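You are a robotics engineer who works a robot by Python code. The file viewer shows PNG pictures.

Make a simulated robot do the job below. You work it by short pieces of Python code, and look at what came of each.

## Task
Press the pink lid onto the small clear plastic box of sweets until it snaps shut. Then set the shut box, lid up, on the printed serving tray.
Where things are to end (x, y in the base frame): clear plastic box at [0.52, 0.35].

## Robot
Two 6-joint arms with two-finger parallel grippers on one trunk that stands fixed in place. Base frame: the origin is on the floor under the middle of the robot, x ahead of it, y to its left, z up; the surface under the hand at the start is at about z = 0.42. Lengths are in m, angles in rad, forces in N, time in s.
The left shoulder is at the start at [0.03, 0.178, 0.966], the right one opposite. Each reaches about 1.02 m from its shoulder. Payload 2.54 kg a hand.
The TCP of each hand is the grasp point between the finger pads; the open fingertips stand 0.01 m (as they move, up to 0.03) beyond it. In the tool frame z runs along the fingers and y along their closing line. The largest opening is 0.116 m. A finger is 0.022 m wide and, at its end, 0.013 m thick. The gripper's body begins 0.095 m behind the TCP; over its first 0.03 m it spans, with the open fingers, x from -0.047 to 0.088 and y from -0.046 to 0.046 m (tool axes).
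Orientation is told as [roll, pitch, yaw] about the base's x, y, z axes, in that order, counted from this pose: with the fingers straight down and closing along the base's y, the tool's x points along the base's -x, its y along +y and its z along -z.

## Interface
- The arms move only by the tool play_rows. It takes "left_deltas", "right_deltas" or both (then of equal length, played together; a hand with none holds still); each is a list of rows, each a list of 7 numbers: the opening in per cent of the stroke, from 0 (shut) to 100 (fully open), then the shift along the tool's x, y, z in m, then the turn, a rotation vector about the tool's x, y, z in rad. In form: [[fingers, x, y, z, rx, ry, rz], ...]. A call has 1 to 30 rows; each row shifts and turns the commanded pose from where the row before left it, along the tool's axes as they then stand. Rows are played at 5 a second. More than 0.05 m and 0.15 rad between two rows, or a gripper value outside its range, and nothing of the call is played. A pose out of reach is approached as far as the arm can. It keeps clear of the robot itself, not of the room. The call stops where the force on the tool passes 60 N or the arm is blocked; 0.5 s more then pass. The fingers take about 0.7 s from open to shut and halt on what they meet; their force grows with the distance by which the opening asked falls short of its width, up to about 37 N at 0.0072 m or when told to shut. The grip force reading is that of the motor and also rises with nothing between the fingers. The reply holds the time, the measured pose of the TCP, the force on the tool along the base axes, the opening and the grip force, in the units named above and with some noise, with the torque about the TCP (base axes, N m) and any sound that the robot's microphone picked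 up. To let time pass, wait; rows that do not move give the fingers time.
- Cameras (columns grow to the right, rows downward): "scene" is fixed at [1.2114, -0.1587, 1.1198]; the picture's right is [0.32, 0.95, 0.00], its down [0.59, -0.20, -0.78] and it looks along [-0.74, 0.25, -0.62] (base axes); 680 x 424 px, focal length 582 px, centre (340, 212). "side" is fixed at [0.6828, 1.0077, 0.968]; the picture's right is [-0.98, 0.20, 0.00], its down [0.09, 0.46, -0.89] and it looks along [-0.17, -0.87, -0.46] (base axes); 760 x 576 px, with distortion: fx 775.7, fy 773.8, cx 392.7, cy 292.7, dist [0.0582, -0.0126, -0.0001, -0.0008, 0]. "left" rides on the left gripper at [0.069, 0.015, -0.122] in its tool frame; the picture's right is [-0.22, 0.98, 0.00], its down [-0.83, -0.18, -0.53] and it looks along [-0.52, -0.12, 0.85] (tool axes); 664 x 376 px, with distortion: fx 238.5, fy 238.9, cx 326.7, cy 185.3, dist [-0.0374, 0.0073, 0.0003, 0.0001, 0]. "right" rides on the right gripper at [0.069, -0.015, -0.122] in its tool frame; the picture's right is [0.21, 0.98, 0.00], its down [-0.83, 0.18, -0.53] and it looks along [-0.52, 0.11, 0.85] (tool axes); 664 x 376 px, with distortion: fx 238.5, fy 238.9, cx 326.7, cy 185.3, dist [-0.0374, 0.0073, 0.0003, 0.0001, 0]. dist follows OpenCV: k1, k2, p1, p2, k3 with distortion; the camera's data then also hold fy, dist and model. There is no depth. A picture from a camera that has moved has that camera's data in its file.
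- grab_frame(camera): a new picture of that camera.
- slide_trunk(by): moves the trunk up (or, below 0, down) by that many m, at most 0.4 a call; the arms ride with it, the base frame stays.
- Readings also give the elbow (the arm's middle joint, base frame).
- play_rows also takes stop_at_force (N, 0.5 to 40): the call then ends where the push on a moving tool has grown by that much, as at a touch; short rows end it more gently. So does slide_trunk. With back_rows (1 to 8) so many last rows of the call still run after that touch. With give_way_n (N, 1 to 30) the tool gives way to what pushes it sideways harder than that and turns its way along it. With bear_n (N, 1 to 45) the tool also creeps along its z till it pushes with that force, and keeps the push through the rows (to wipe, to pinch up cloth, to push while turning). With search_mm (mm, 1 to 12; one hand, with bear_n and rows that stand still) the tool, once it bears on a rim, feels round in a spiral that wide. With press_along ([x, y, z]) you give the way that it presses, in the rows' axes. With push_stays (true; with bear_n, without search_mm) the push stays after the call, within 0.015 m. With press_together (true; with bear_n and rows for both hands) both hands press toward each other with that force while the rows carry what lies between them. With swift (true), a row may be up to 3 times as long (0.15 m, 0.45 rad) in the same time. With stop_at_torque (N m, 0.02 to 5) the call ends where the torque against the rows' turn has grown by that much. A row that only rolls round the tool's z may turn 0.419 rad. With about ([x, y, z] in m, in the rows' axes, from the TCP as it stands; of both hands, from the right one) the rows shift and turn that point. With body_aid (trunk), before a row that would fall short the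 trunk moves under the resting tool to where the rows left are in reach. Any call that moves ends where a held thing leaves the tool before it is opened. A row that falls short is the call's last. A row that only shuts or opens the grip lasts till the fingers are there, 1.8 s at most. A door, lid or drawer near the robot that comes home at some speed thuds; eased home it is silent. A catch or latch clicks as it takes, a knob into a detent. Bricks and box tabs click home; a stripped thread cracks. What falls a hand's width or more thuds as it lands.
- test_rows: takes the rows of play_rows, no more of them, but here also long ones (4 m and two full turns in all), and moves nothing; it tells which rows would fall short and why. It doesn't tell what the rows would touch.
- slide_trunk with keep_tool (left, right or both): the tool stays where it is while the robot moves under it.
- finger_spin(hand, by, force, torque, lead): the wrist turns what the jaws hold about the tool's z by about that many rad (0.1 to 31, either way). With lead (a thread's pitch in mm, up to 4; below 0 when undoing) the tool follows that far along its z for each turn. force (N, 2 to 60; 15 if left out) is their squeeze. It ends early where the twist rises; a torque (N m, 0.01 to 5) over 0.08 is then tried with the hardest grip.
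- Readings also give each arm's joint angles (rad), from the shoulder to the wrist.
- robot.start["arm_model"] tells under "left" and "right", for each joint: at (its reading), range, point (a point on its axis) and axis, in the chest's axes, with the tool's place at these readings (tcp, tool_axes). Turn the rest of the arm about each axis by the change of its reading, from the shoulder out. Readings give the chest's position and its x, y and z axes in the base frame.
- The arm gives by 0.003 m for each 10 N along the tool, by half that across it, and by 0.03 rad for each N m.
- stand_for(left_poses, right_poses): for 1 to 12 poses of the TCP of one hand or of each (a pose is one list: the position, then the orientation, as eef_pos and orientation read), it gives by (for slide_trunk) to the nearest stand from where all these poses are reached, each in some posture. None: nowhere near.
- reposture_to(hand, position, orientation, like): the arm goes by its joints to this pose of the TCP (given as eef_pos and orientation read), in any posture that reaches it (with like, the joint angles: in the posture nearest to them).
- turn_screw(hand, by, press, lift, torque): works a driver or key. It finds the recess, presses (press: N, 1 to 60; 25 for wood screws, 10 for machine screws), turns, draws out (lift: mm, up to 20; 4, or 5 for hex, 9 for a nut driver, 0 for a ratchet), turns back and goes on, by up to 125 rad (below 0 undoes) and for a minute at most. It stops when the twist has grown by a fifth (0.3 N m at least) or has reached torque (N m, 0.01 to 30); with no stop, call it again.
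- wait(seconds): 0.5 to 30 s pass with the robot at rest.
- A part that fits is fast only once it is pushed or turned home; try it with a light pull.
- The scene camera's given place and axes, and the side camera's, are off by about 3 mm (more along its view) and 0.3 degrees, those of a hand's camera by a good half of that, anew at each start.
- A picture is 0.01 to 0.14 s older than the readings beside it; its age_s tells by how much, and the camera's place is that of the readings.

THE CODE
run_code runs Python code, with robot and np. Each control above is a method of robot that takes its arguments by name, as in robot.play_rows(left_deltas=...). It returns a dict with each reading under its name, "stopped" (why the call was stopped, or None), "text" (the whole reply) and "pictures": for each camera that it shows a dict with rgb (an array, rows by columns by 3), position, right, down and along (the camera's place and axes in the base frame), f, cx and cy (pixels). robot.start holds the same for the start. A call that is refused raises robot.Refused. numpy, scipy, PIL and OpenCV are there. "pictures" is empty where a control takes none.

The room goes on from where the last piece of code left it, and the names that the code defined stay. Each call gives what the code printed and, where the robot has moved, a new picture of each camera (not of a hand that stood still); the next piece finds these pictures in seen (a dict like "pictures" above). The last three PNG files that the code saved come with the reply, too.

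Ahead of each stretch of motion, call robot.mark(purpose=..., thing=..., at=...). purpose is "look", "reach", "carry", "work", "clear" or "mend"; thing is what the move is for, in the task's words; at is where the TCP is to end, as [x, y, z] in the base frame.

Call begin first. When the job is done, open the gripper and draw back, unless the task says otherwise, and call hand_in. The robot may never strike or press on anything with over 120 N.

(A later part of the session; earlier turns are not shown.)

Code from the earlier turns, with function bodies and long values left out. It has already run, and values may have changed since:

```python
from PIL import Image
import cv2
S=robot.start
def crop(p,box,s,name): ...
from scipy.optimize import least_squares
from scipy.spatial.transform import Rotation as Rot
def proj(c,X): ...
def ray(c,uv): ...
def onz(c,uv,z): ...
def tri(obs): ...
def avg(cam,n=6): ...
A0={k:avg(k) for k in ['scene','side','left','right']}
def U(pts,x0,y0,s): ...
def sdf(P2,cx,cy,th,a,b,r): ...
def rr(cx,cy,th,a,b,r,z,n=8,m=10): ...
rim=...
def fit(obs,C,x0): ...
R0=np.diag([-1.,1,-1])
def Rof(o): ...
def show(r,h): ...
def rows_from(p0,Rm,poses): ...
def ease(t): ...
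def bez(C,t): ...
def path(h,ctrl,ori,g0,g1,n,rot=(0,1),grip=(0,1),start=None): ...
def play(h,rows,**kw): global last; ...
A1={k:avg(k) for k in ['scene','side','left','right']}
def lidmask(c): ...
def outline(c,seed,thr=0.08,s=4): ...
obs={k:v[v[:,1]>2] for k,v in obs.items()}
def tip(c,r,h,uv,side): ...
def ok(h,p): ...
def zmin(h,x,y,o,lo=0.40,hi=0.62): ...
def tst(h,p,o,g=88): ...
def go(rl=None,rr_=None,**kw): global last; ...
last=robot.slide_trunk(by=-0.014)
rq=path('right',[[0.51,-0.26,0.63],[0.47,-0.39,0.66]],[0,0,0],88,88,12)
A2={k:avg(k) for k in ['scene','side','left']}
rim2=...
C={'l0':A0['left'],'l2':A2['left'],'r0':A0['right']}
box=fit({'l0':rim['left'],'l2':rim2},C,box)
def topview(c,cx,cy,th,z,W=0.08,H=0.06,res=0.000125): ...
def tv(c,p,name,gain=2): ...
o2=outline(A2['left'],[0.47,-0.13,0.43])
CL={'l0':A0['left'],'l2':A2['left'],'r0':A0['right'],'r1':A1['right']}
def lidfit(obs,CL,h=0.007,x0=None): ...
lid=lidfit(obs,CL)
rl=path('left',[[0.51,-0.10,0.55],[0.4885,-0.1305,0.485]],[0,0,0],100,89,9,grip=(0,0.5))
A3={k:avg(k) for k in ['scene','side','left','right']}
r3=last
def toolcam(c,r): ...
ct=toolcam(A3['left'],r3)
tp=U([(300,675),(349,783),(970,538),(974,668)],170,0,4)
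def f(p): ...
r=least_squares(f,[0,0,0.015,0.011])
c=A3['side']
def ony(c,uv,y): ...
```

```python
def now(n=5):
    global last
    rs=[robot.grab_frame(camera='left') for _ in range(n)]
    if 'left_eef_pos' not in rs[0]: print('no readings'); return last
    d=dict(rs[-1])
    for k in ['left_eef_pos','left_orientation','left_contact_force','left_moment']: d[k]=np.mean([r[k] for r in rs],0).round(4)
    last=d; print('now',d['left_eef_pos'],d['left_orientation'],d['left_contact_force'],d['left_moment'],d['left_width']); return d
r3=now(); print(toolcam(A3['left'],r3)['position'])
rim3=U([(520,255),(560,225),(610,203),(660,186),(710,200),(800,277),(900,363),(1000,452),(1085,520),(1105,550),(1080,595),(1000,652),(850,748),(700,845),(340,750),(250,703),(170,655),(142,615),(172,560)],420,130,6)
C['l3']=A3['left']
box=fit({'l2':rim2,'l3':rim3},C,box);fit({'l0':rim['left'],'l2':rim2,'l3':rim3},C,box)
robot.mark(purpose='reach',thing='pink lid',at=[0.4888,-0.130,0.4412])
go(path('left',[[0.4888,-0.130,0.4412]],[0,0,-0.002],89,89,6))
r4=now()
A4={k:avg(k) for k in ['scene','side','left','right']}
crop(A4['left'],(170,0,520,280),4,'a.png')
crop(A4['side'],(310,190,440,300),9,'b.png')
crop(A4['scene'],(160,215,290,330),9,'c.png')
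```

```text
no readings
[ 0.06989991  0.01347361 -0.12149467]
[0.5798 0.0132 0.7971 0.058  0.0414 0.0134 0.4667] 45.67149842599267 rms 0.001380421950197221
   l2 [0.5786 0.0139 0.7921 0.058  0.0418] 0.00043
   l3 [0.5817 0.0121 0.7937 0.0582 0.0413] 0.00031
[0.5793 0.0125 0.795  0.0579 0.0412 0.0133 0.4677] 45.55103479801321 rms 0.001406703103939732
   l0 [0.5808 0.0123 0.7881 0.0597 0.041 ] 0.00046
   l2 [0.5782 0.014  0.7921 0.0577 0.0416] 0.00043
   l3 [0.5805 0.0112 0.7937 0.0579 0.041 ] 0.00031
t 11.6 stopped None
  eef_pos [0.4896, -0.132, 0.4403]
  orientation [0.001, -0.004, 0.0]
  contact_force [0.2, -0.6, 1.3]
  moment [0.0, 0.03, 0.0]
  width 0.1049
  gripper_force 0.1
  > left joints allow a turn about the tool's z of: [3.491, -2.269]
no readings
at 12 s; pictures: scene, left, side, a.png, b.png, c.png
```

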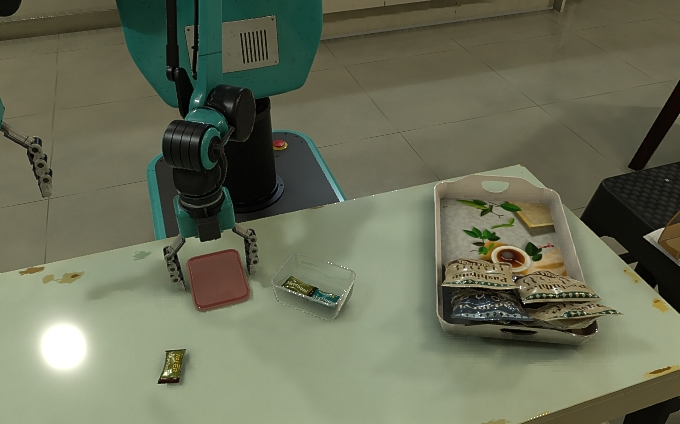

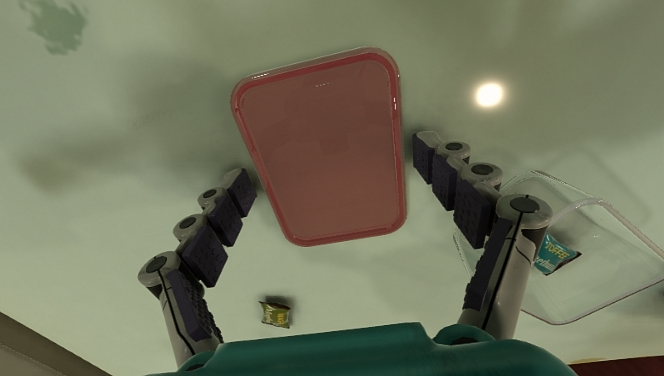

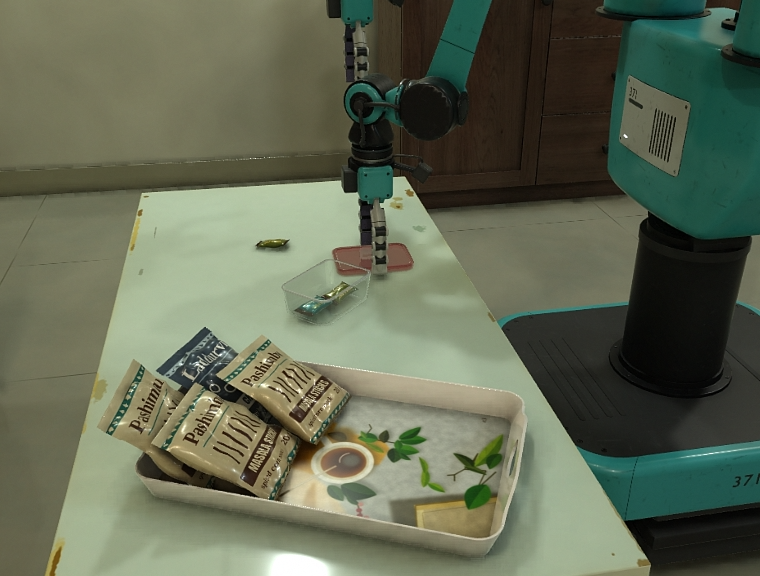

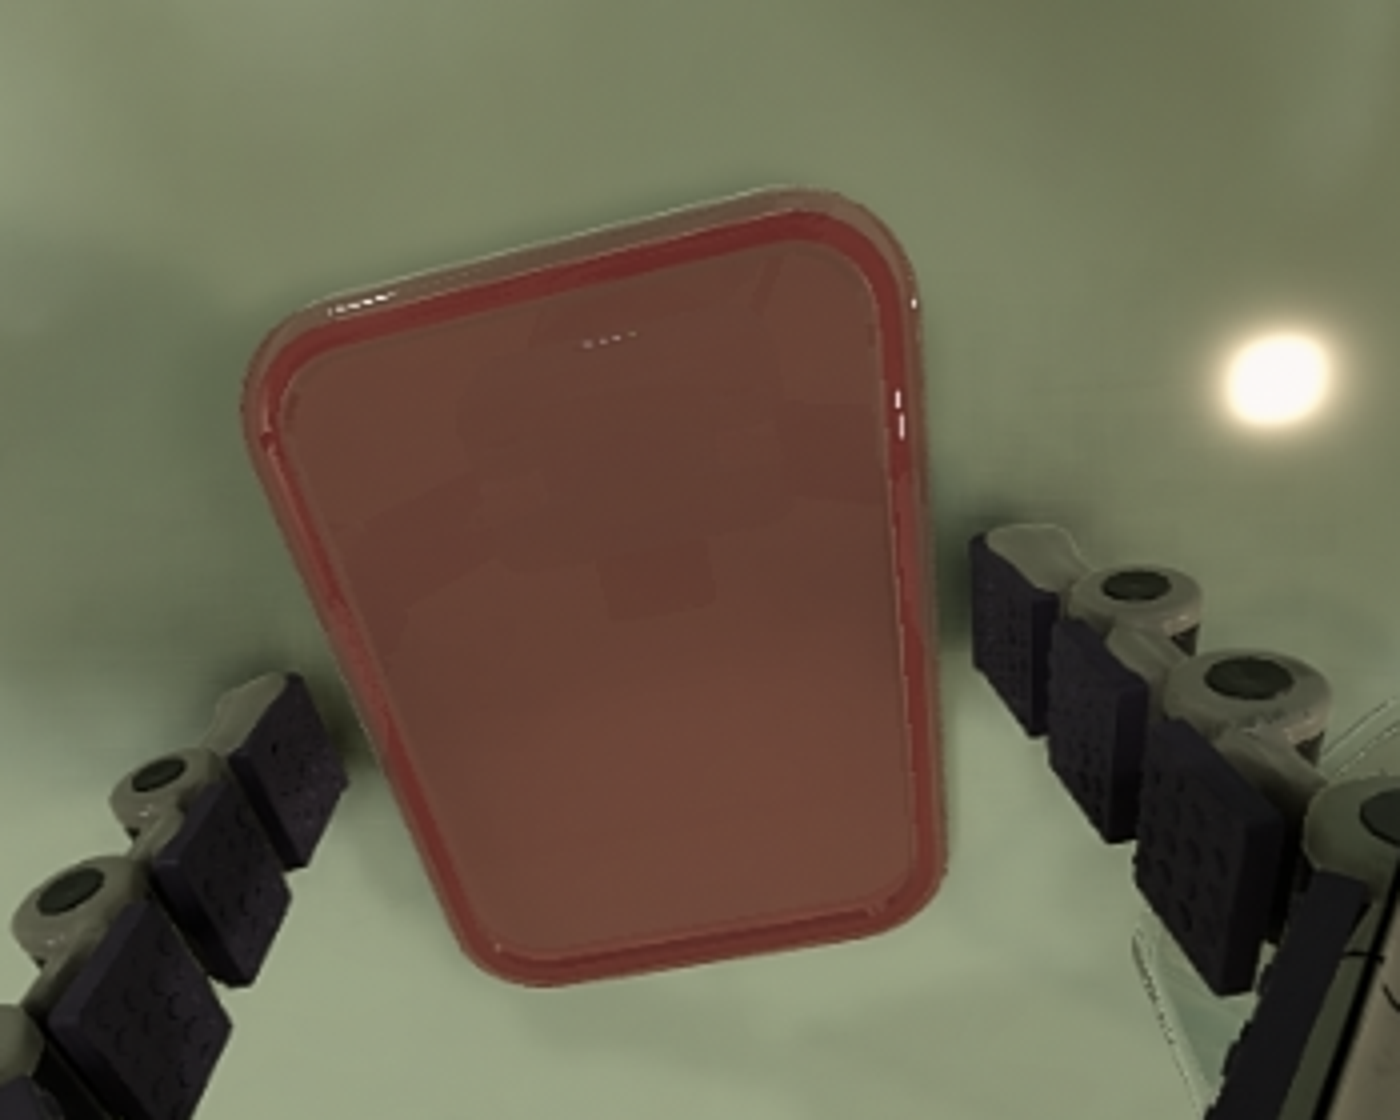

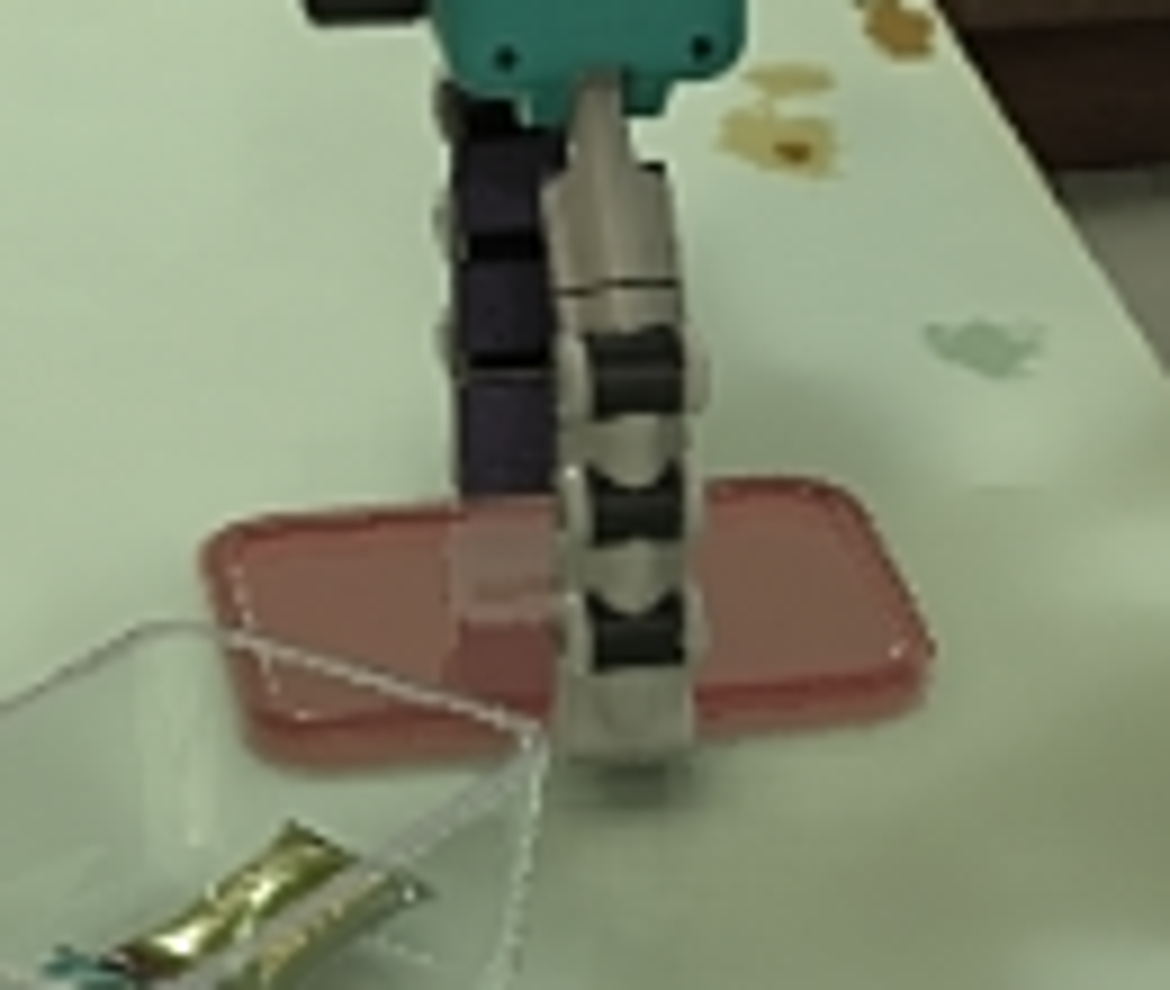

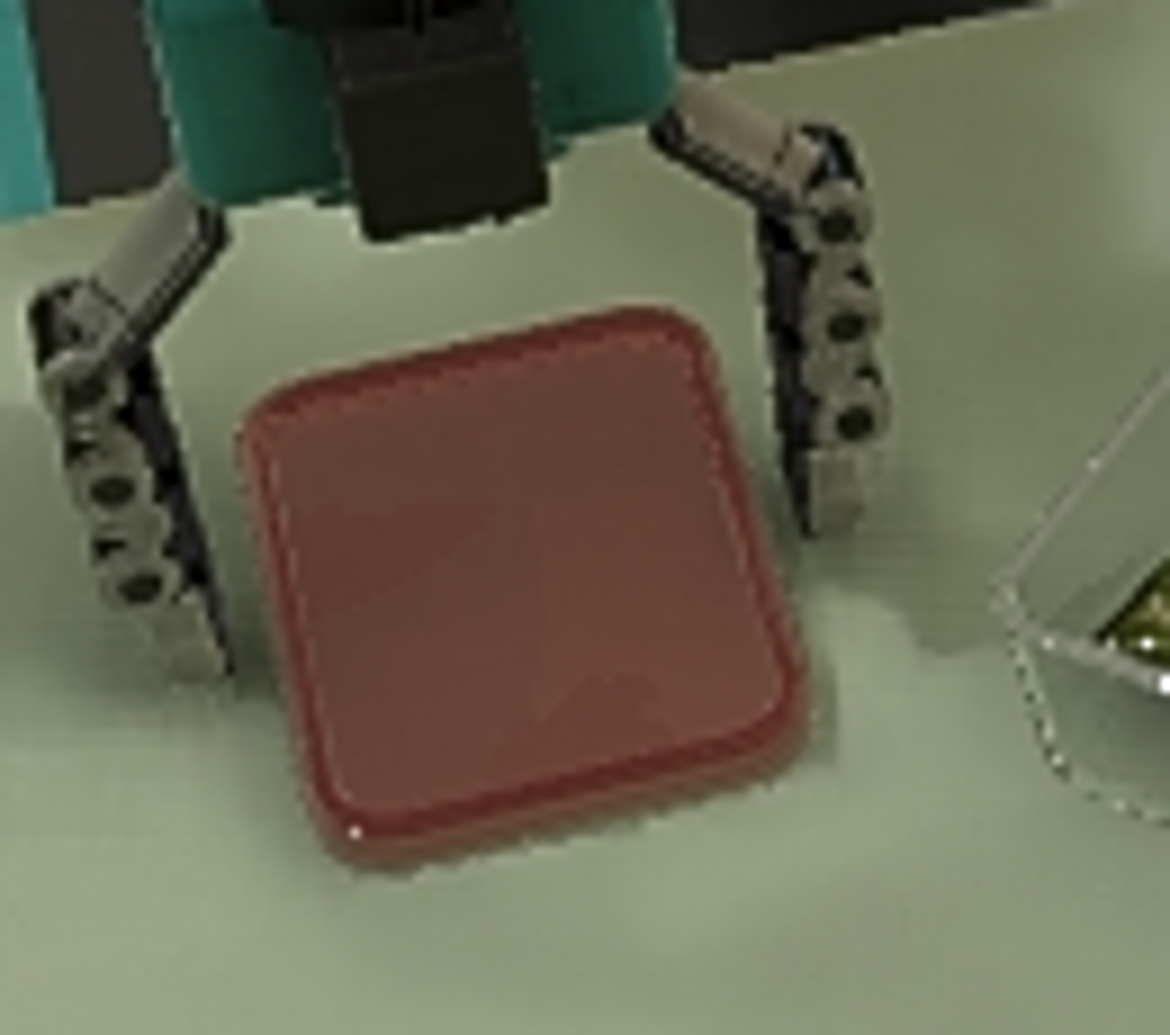

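```python
CT=toolcam(A0['left'],S); print(CT['position'])
def M(c): 
    m=np.c_[c['right'],c['down'],c['along']]; u,_,v=np.linalg.svd(m); return u@v
def tcp_of(c):
    Rm=M(c)@M(CT).T; return c['position']-Rm@CT['position'], Rot.from_matrix(Rm@R0).as_euler('xyz')
for a in (A2,A3,A4): print([x.round(4) for x in tcp_of(a['left'])])
go([[83,0,0,0,0,0,0],[78,0,0,0,0,0,0],[72,0,0,0,0,0,0]])
A5={k:avg(k) for k in ['scene','side','left','right']}
print([x.round(4) for x in tcp_of(A5['left'])])
crop(A5['left'],(170,0,520,280),4,'a.png')
crop(A5['side'],(310,190,440,300),9,'b.png')
crop(A5['left'],(444,160,664,340),6,'c.png')
```

```text
[ 0.07010673  0.01526999 -0.12192995]
[array([0.5531, 0.0151, 0.5671]), array([0.0004, 0.0028, 0.0011])]
[array([ 0.4894, -0.1315,  0.4863]), array([0.004 , 0.003 , 0.0007])]
[array([ 0.4892, -0.1303,  0.4402]), array([ 0.0009, -0.0044,  0.0033])]
t 12.5 stopped None
  eef_pos [0.4898, -0.1312, 0.441]
  orientation [0.002, -0.006, -0.001]
  contact_force [0.1, -1.0, 4.7]
  moment [0.0, -0.23, -0.04]
  width 0.0927
  gripper_force 31.1
  > left joints allow a turn about the tool's z of: [3.491, -2.269]
[array([ 0.4893, -0.1301,  0.4409]), array([ 0.0023, -0.0047,  0.0026])]
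at 13 s; pictures: scene, left, side, a.png, b.png, c.png
```

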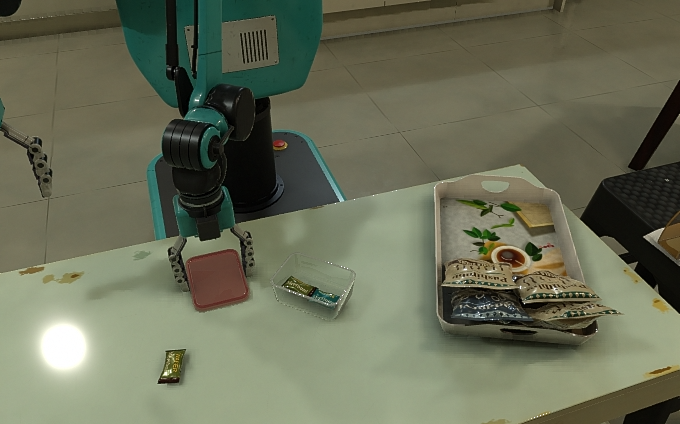

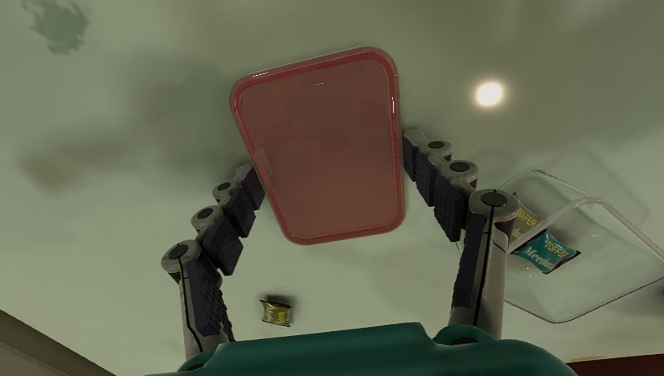

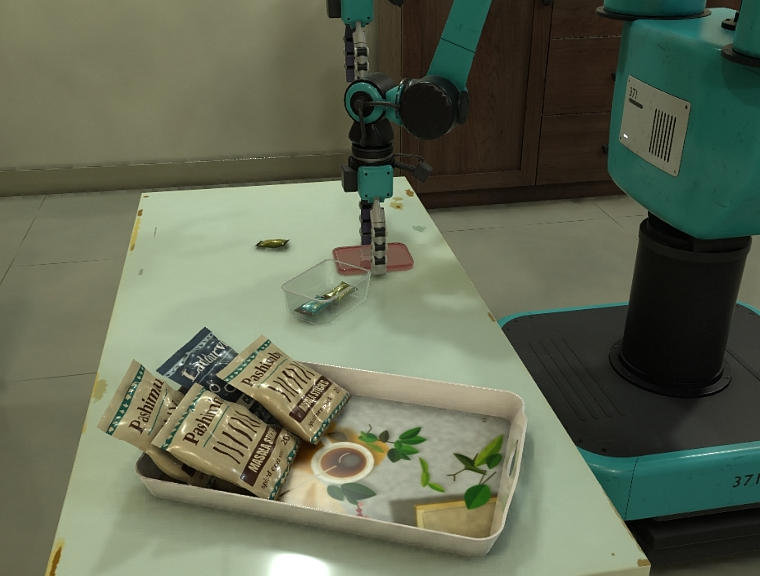

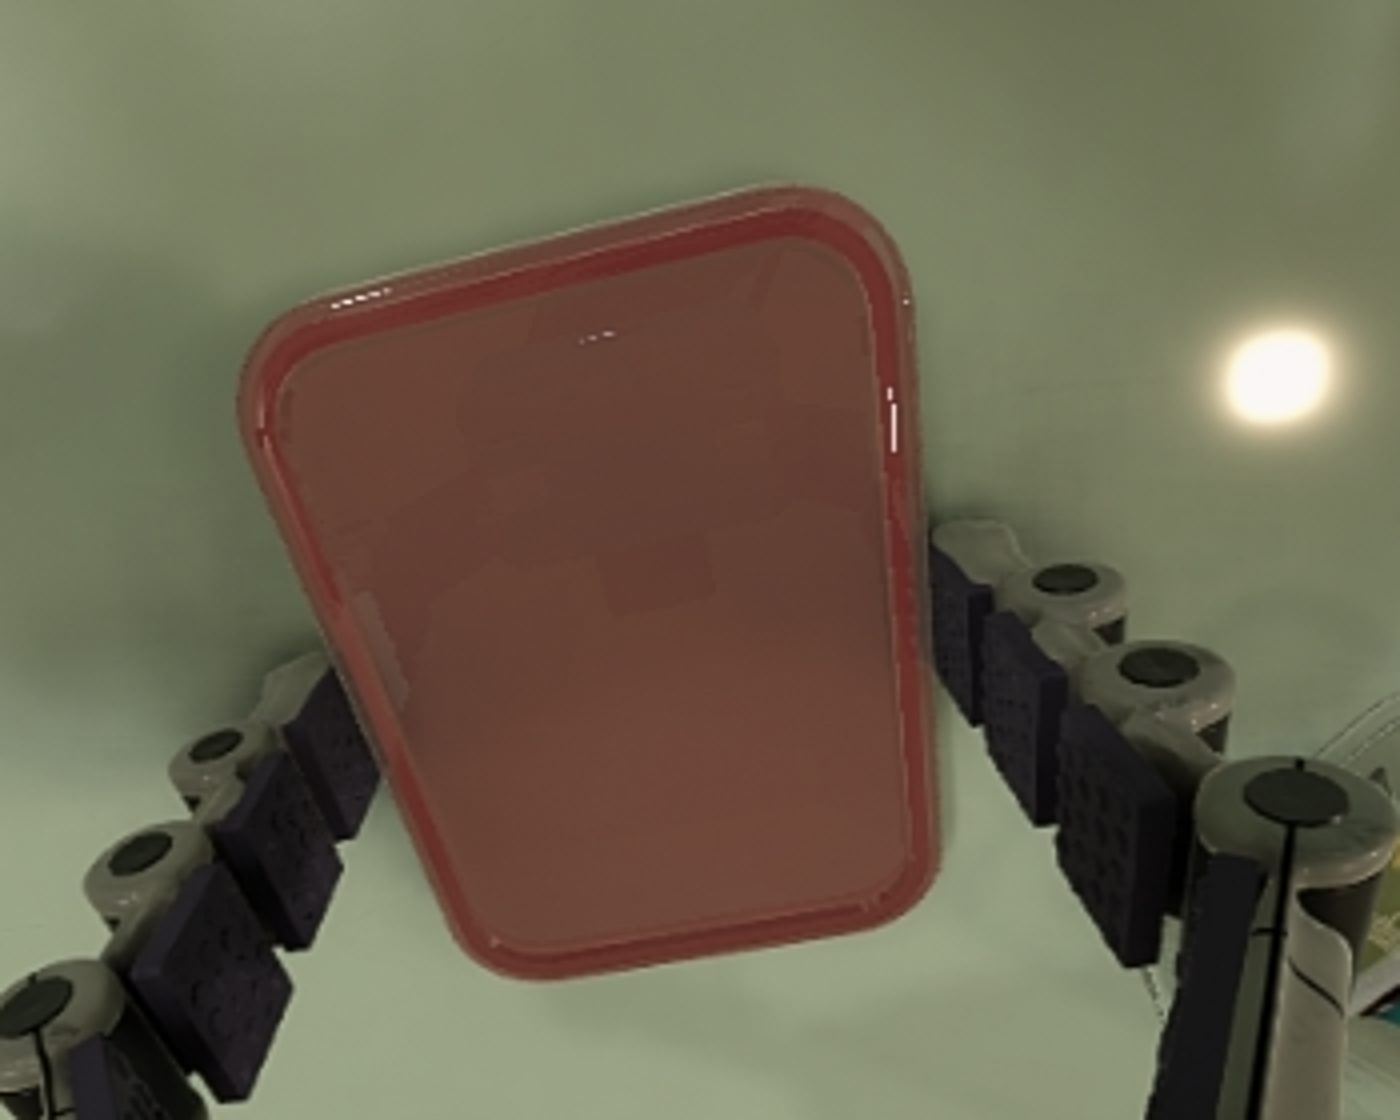

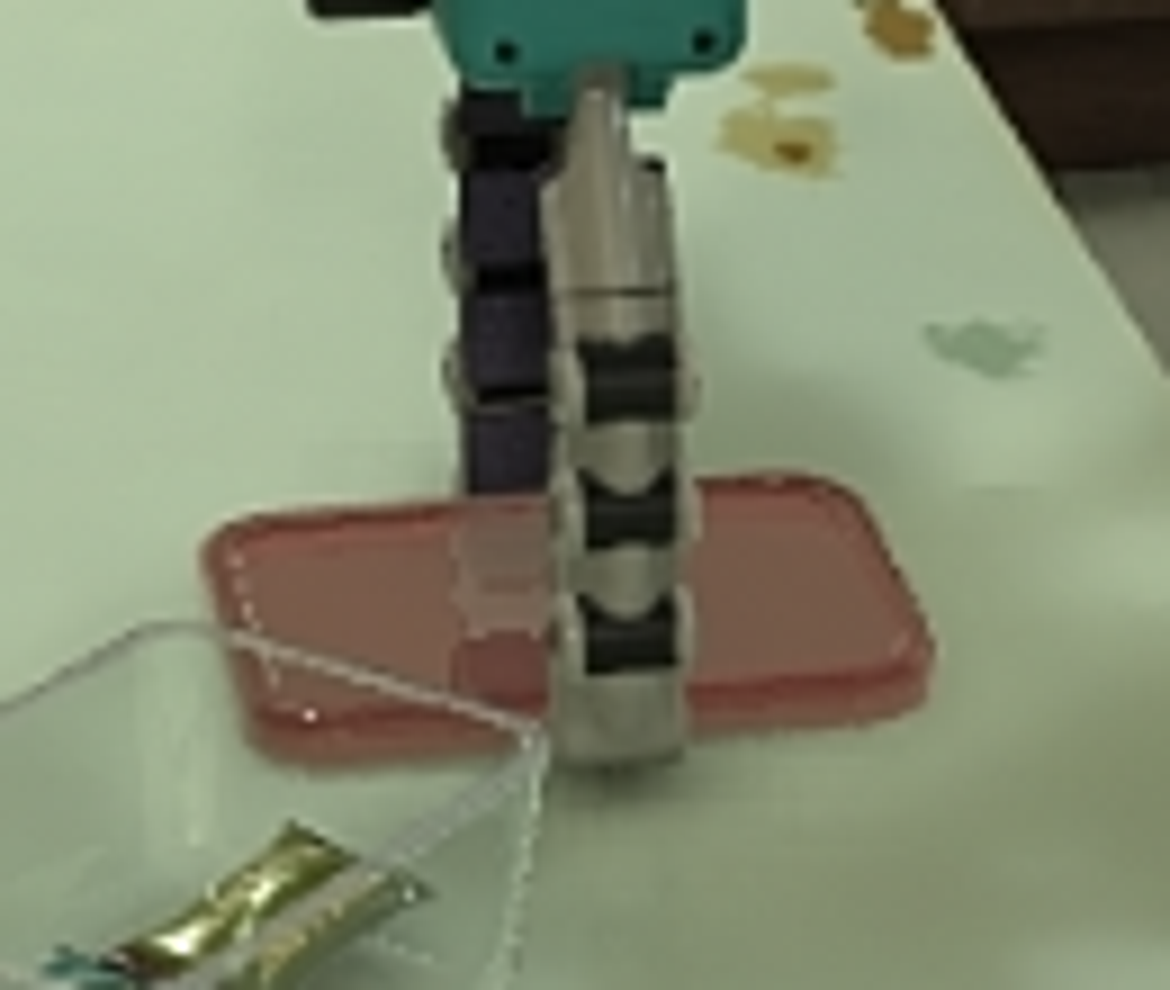

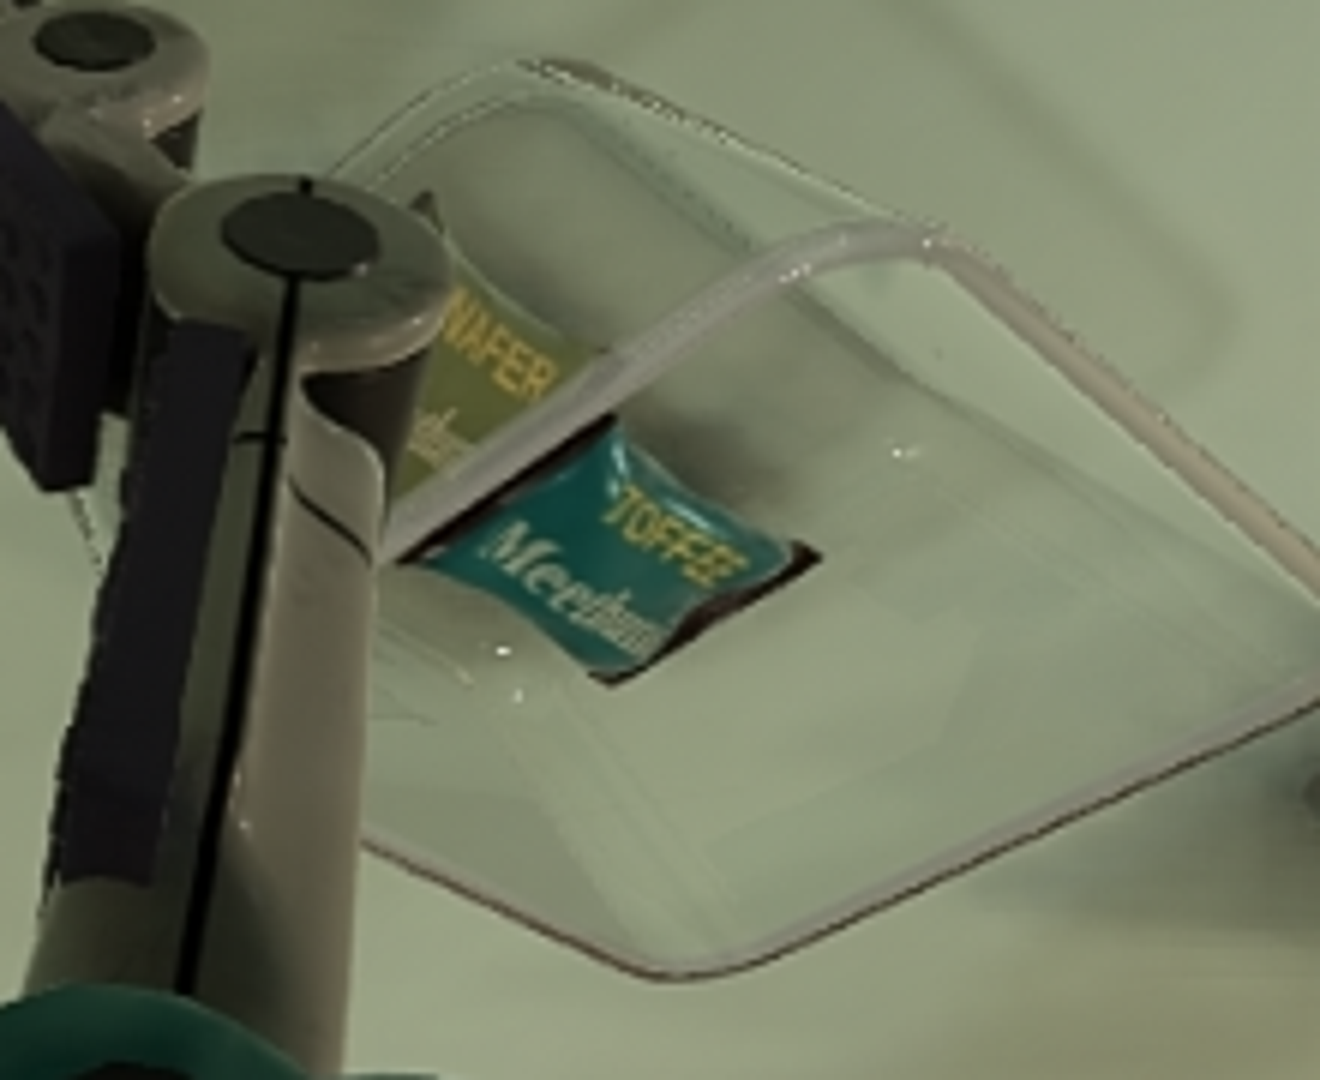

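```python
def lidtool(c,name=None):
    ct=dict(CT);ct['rgb']=c['rgb']
    cw=dict(ct)
    for k in ['position','right','down','along']: cw[k]=R0@ct[k]
    # ridge of the dark top bead, in a frame at the TCP with z up
    m=lidmask(c).astype(np.float32); p=np.array([0,0,0,0.0585,0.042,0.013,0,0]);z=-0.010
    for it in range(3):
        uv=[]
        ds=np.linspace(-0.004,0.004,33)
        G=np.array([proj(cw,rr(*p[:3],p[3]+d,p[4]+d,p[5]+d,z)) for d in ds]).astype(np.float32)
        V=cv2.remap(m,G[...,0],G[...,1],cv2.INTER_LINEAR)
        for j in range(V.shape[1]):
            v=V[:,j];w=np.clip(v-(v.max()+v[:3].mean())/2,0,None)
            if v.max()-v[:3].mean()>0.05: uv.append((G[:,j]*w[:,None]).sum(0)/w.sum())
        uv=np.array(uv);d=ray(cw,uv);o=cw['position']
        def f(p):
            n=np.array([p[6],p[7],1]);t=(z-o@n)/(d@n);return sdf(o+d*t[:,None],*p[:6])
        r=least_squares(f,p,x_scale=.01,loss='soft_l1',f_scale=0.0003);p=r.x
    print('lid in tool',p.round(4),len(uv),np.std(r.fun).round(5))
    if name: tv(cw,np.r_[p[:6],z],name,gain=1.5)
    return p
lidtool(A4['left']);pl=lidtool(A5['left'],'a.png')
YAW=0.792; BX=np.array([0.5785,0.0135])
e=np.array([np.cos(YAW),np.sin(YAW)]); xy=BX-e*np.clip(pl[0],-.003,.003)
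robot.mark(purpose='carry',thing='pink lid',at=[*xy,0.482])
go(path('left',[[0.489,-0.131,0.54],[0.565,-0.01,0.56],[*xy,0.494]],[0,-0.006,YAW],72,72,15,rot=(0.1,0.9)))
r6=last
A6={k:avg(k) for k in ['scene','side','left','right']}
print([x.round(4) for x in tcp_of(A6['left'])]);lidtool(A6['left'])
crop(A6['left'],(170,0,520,280),4,'a.png')
crop(A6['side'],(265,225,390,335),10,'b.png')
crop(A6['scene'],(255,225,375,330),10,'c.png')
```

```text
lid in tool [-0.0002  0.0016 -0.0055  0.0578  0.042   0.0127 -0.0079 -0.0102] 71 0.00024
lid in tool [-0.0012  0.001  -0.0067  0.0573  0.0417  0.0124 -0.0064 -0.0066] 72 0.00025
t 15.9 stopped None
  eef_pos [0.5794, 0.0147, 0.4923]
  orientation [-0.005, -0.005, 0.787]
  contact_force [-0.1, 0.1, 0.2]
  moment [0.0, 0.0, 0.01]
  width 0.0927
  gripper_force 30.6
  > left joints allow a turn about the tool's z of: [4.014, -1.92]
[array([0.5784, 0.0162, 0.492 ]), array([-0.0043, -0.0041,  0.7881])]
lid in tool [-0.0015  0.0009 -0.0052  0.0571  0.0419  0.013   0.0067 -0.0115] 54 0.00042
at 16 s; pictures: scene, left, side, a.png, b.png, c.png
```

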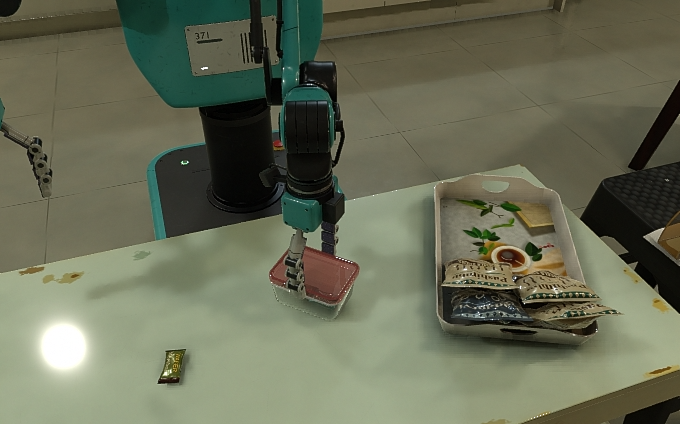

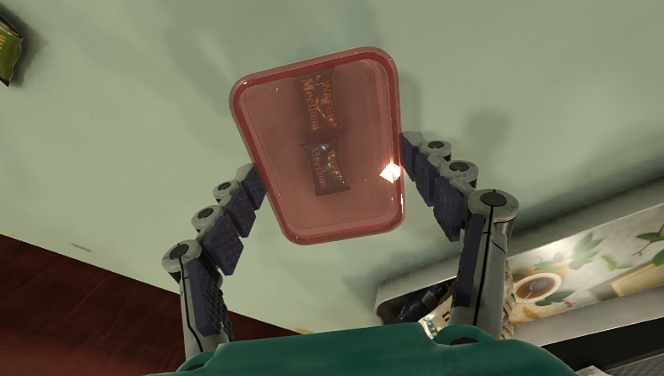

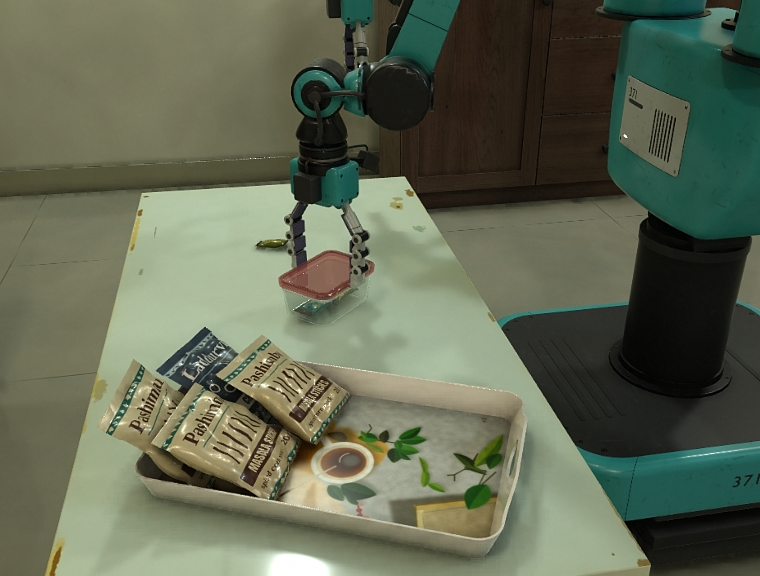

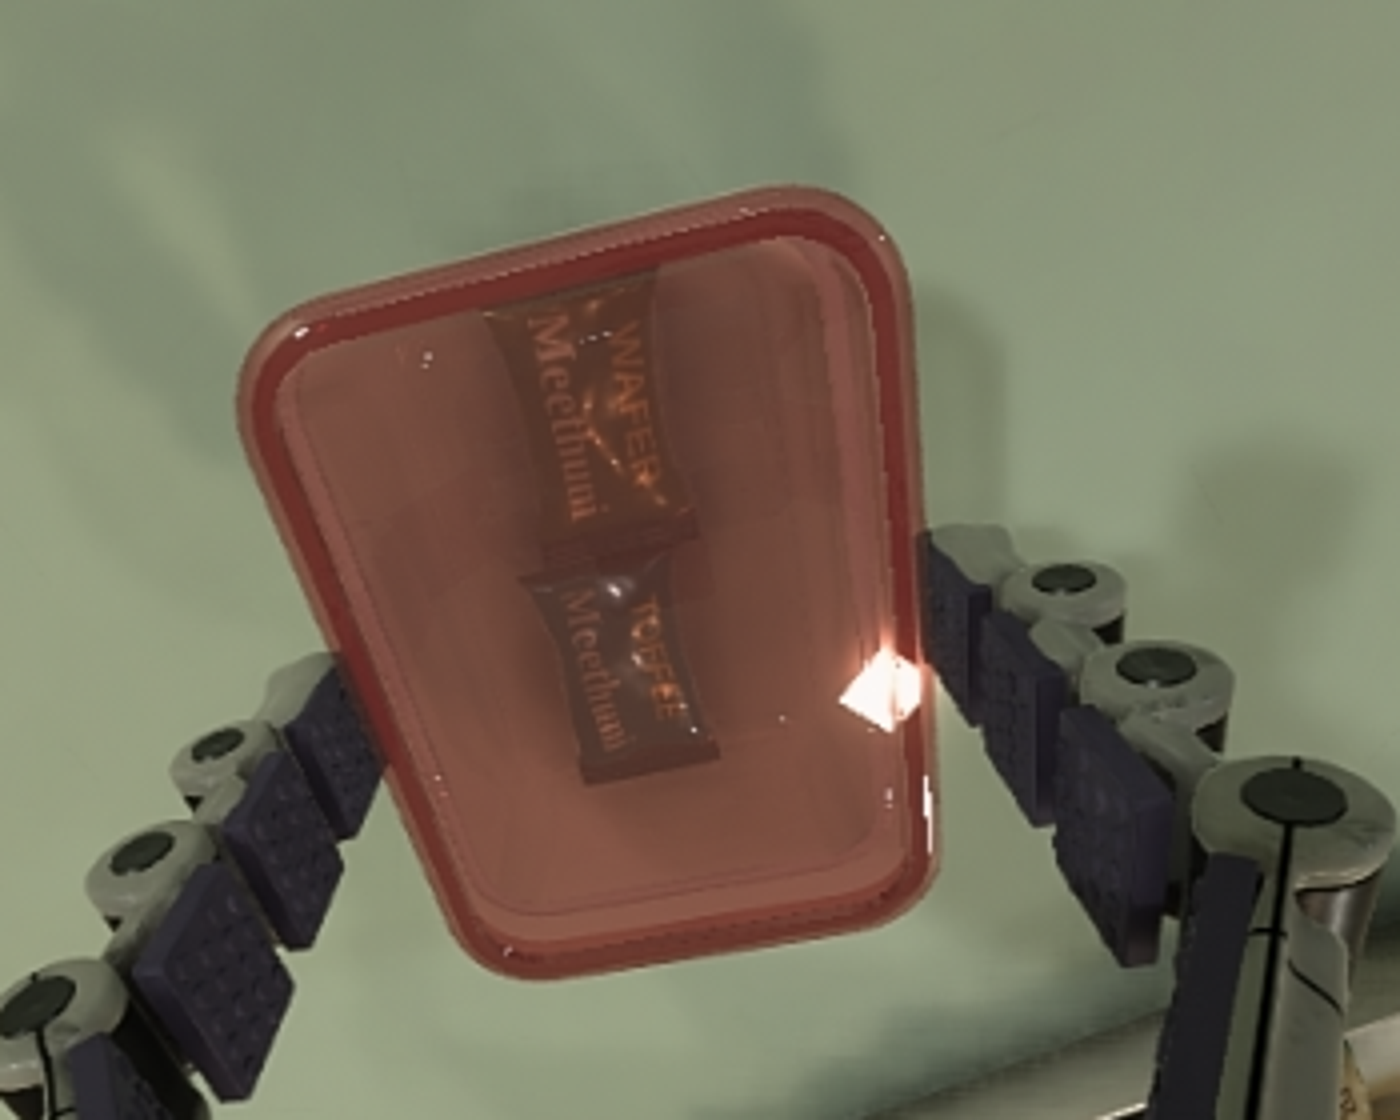

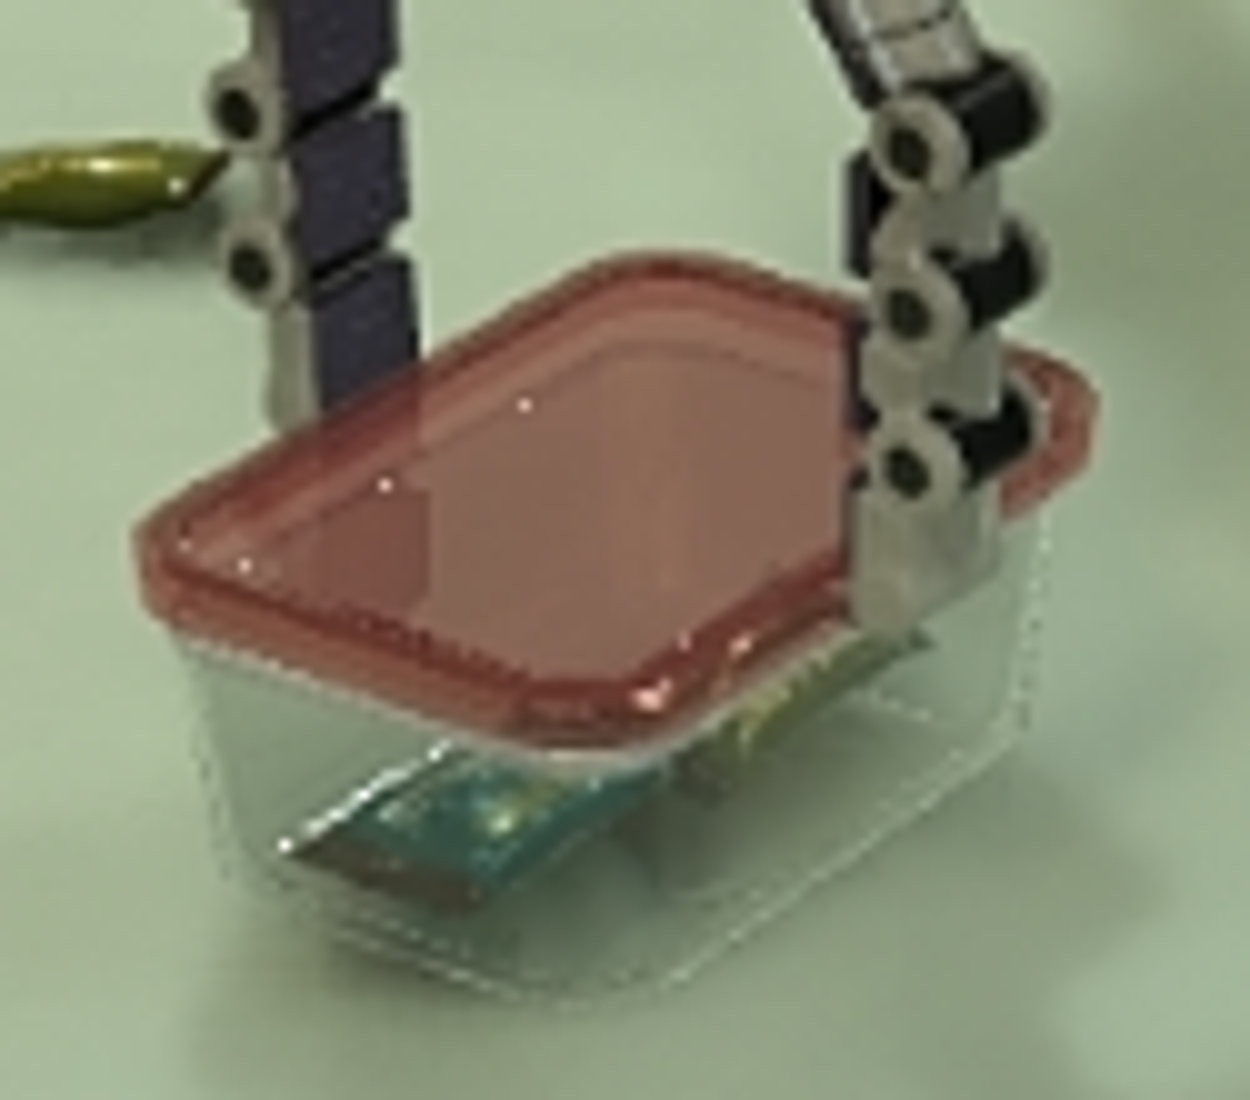

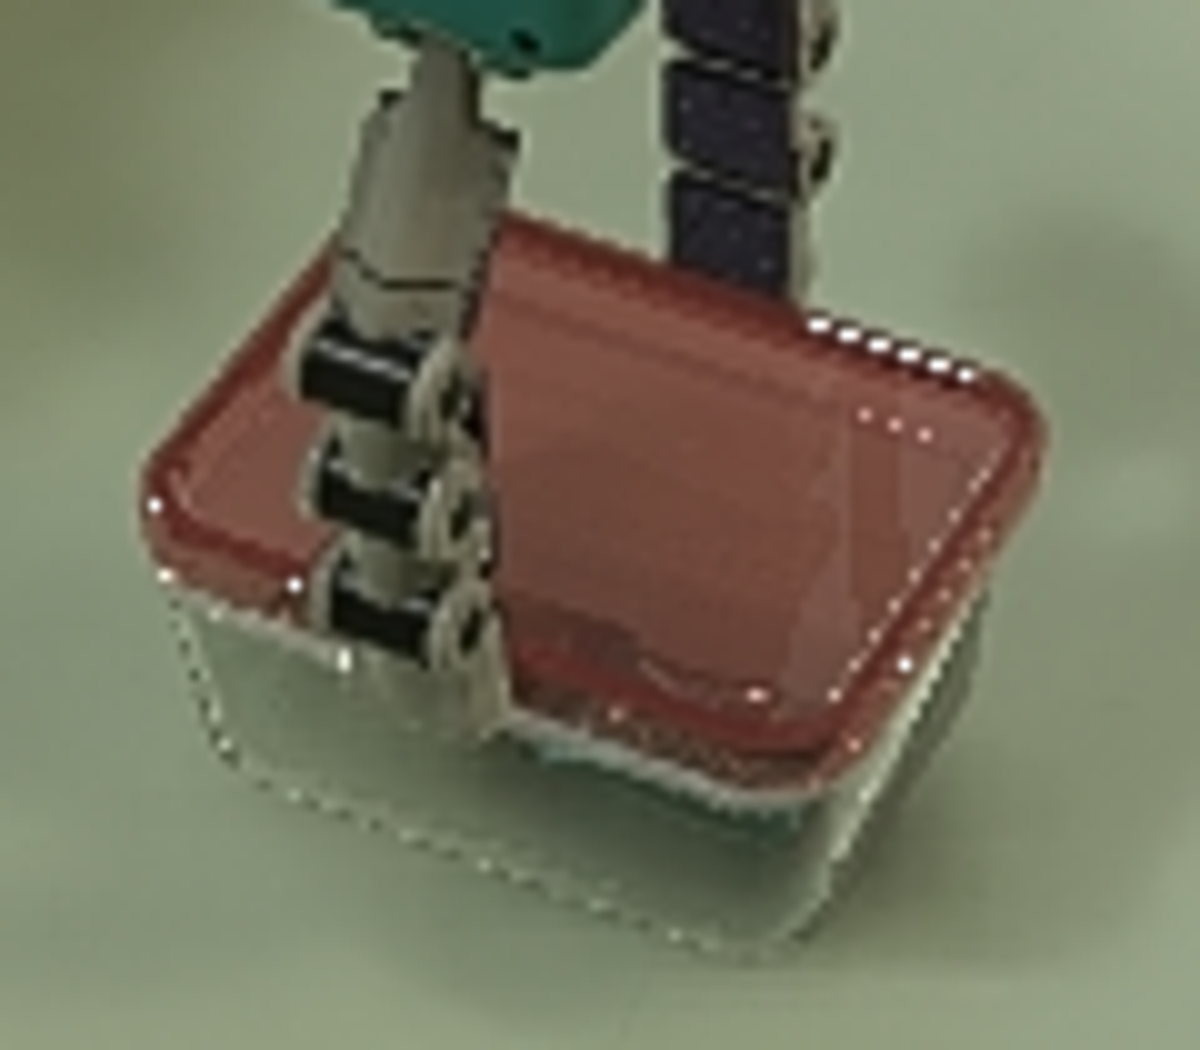

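```python
def cwof(c):
    cw=dict(CT);cw['rgb']=c['rgb']
    for k in ['position','right','down','along']: cw[k]=R0@CT[k]
    return cw
A6['left']=avg('left',16)
im=topview(cwof(A6['left']),0,0,0,-0.025)
g=np.clip((im.astype(float).mean(2)-55)*4,0,255).astype(np.uint8);Image.fromarray(g).save('a.png')
lid6={'side':U([(152,545),(200,510),(280,460),(450,365),(560,298),(620,268),(680,266),(750,287),(830,312),(1040,368),(1078,395),(830,580),(760,625),(640,697),(570,700),(500,685),(380,645),(260,603),(175,572)],265,225,10),
'scene':U([(155,490),(200,425),(270,335),(320,268),(520,232),(640,272),(830,335),(970,380),(1025,420),(1015,470),(950,565),(880,670),(835,730),(780,745),(700,725),(540,668),(280,572),(200,545),(160,520)],255,225,10)}
b=fit({k:rim[k] for k in lid6},A0,box);l=fit(lid6,A6,np.r_[box[:6],0.48]);print((l-b).round(4))
crop(A6['right'],(480,150,590,255),10,'b.png')
```

```text
[0.5766 0.0135 0.8133 0.0581 0.041  0.0078 0.4688] 46.59651640048584 rms 0.0024668301949473457
   side [0.5796 0.0148 0.8107 0.0575 0.0413] 0.00106
   scene [0.5733 0.0114 0.8023 0.057  0.0408] 0.00078
[0.5761 0.0144 0.8022 0.0607 0.0433 0.0134 0.4811] 45.96293724521954 rms 0.0025189821292960087
   side [0.579  0.0155 0.8051 0.0607 0.044 ] 0.00072
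   scene [0.5727 0.0131 0.7962 0.0603 0.0426] 0.00028
[-0.0005  0.001  -0.0111  0.0026  0.0023  0.0055  0.0123]
at 16 s; pictures: a.png, b.png
```

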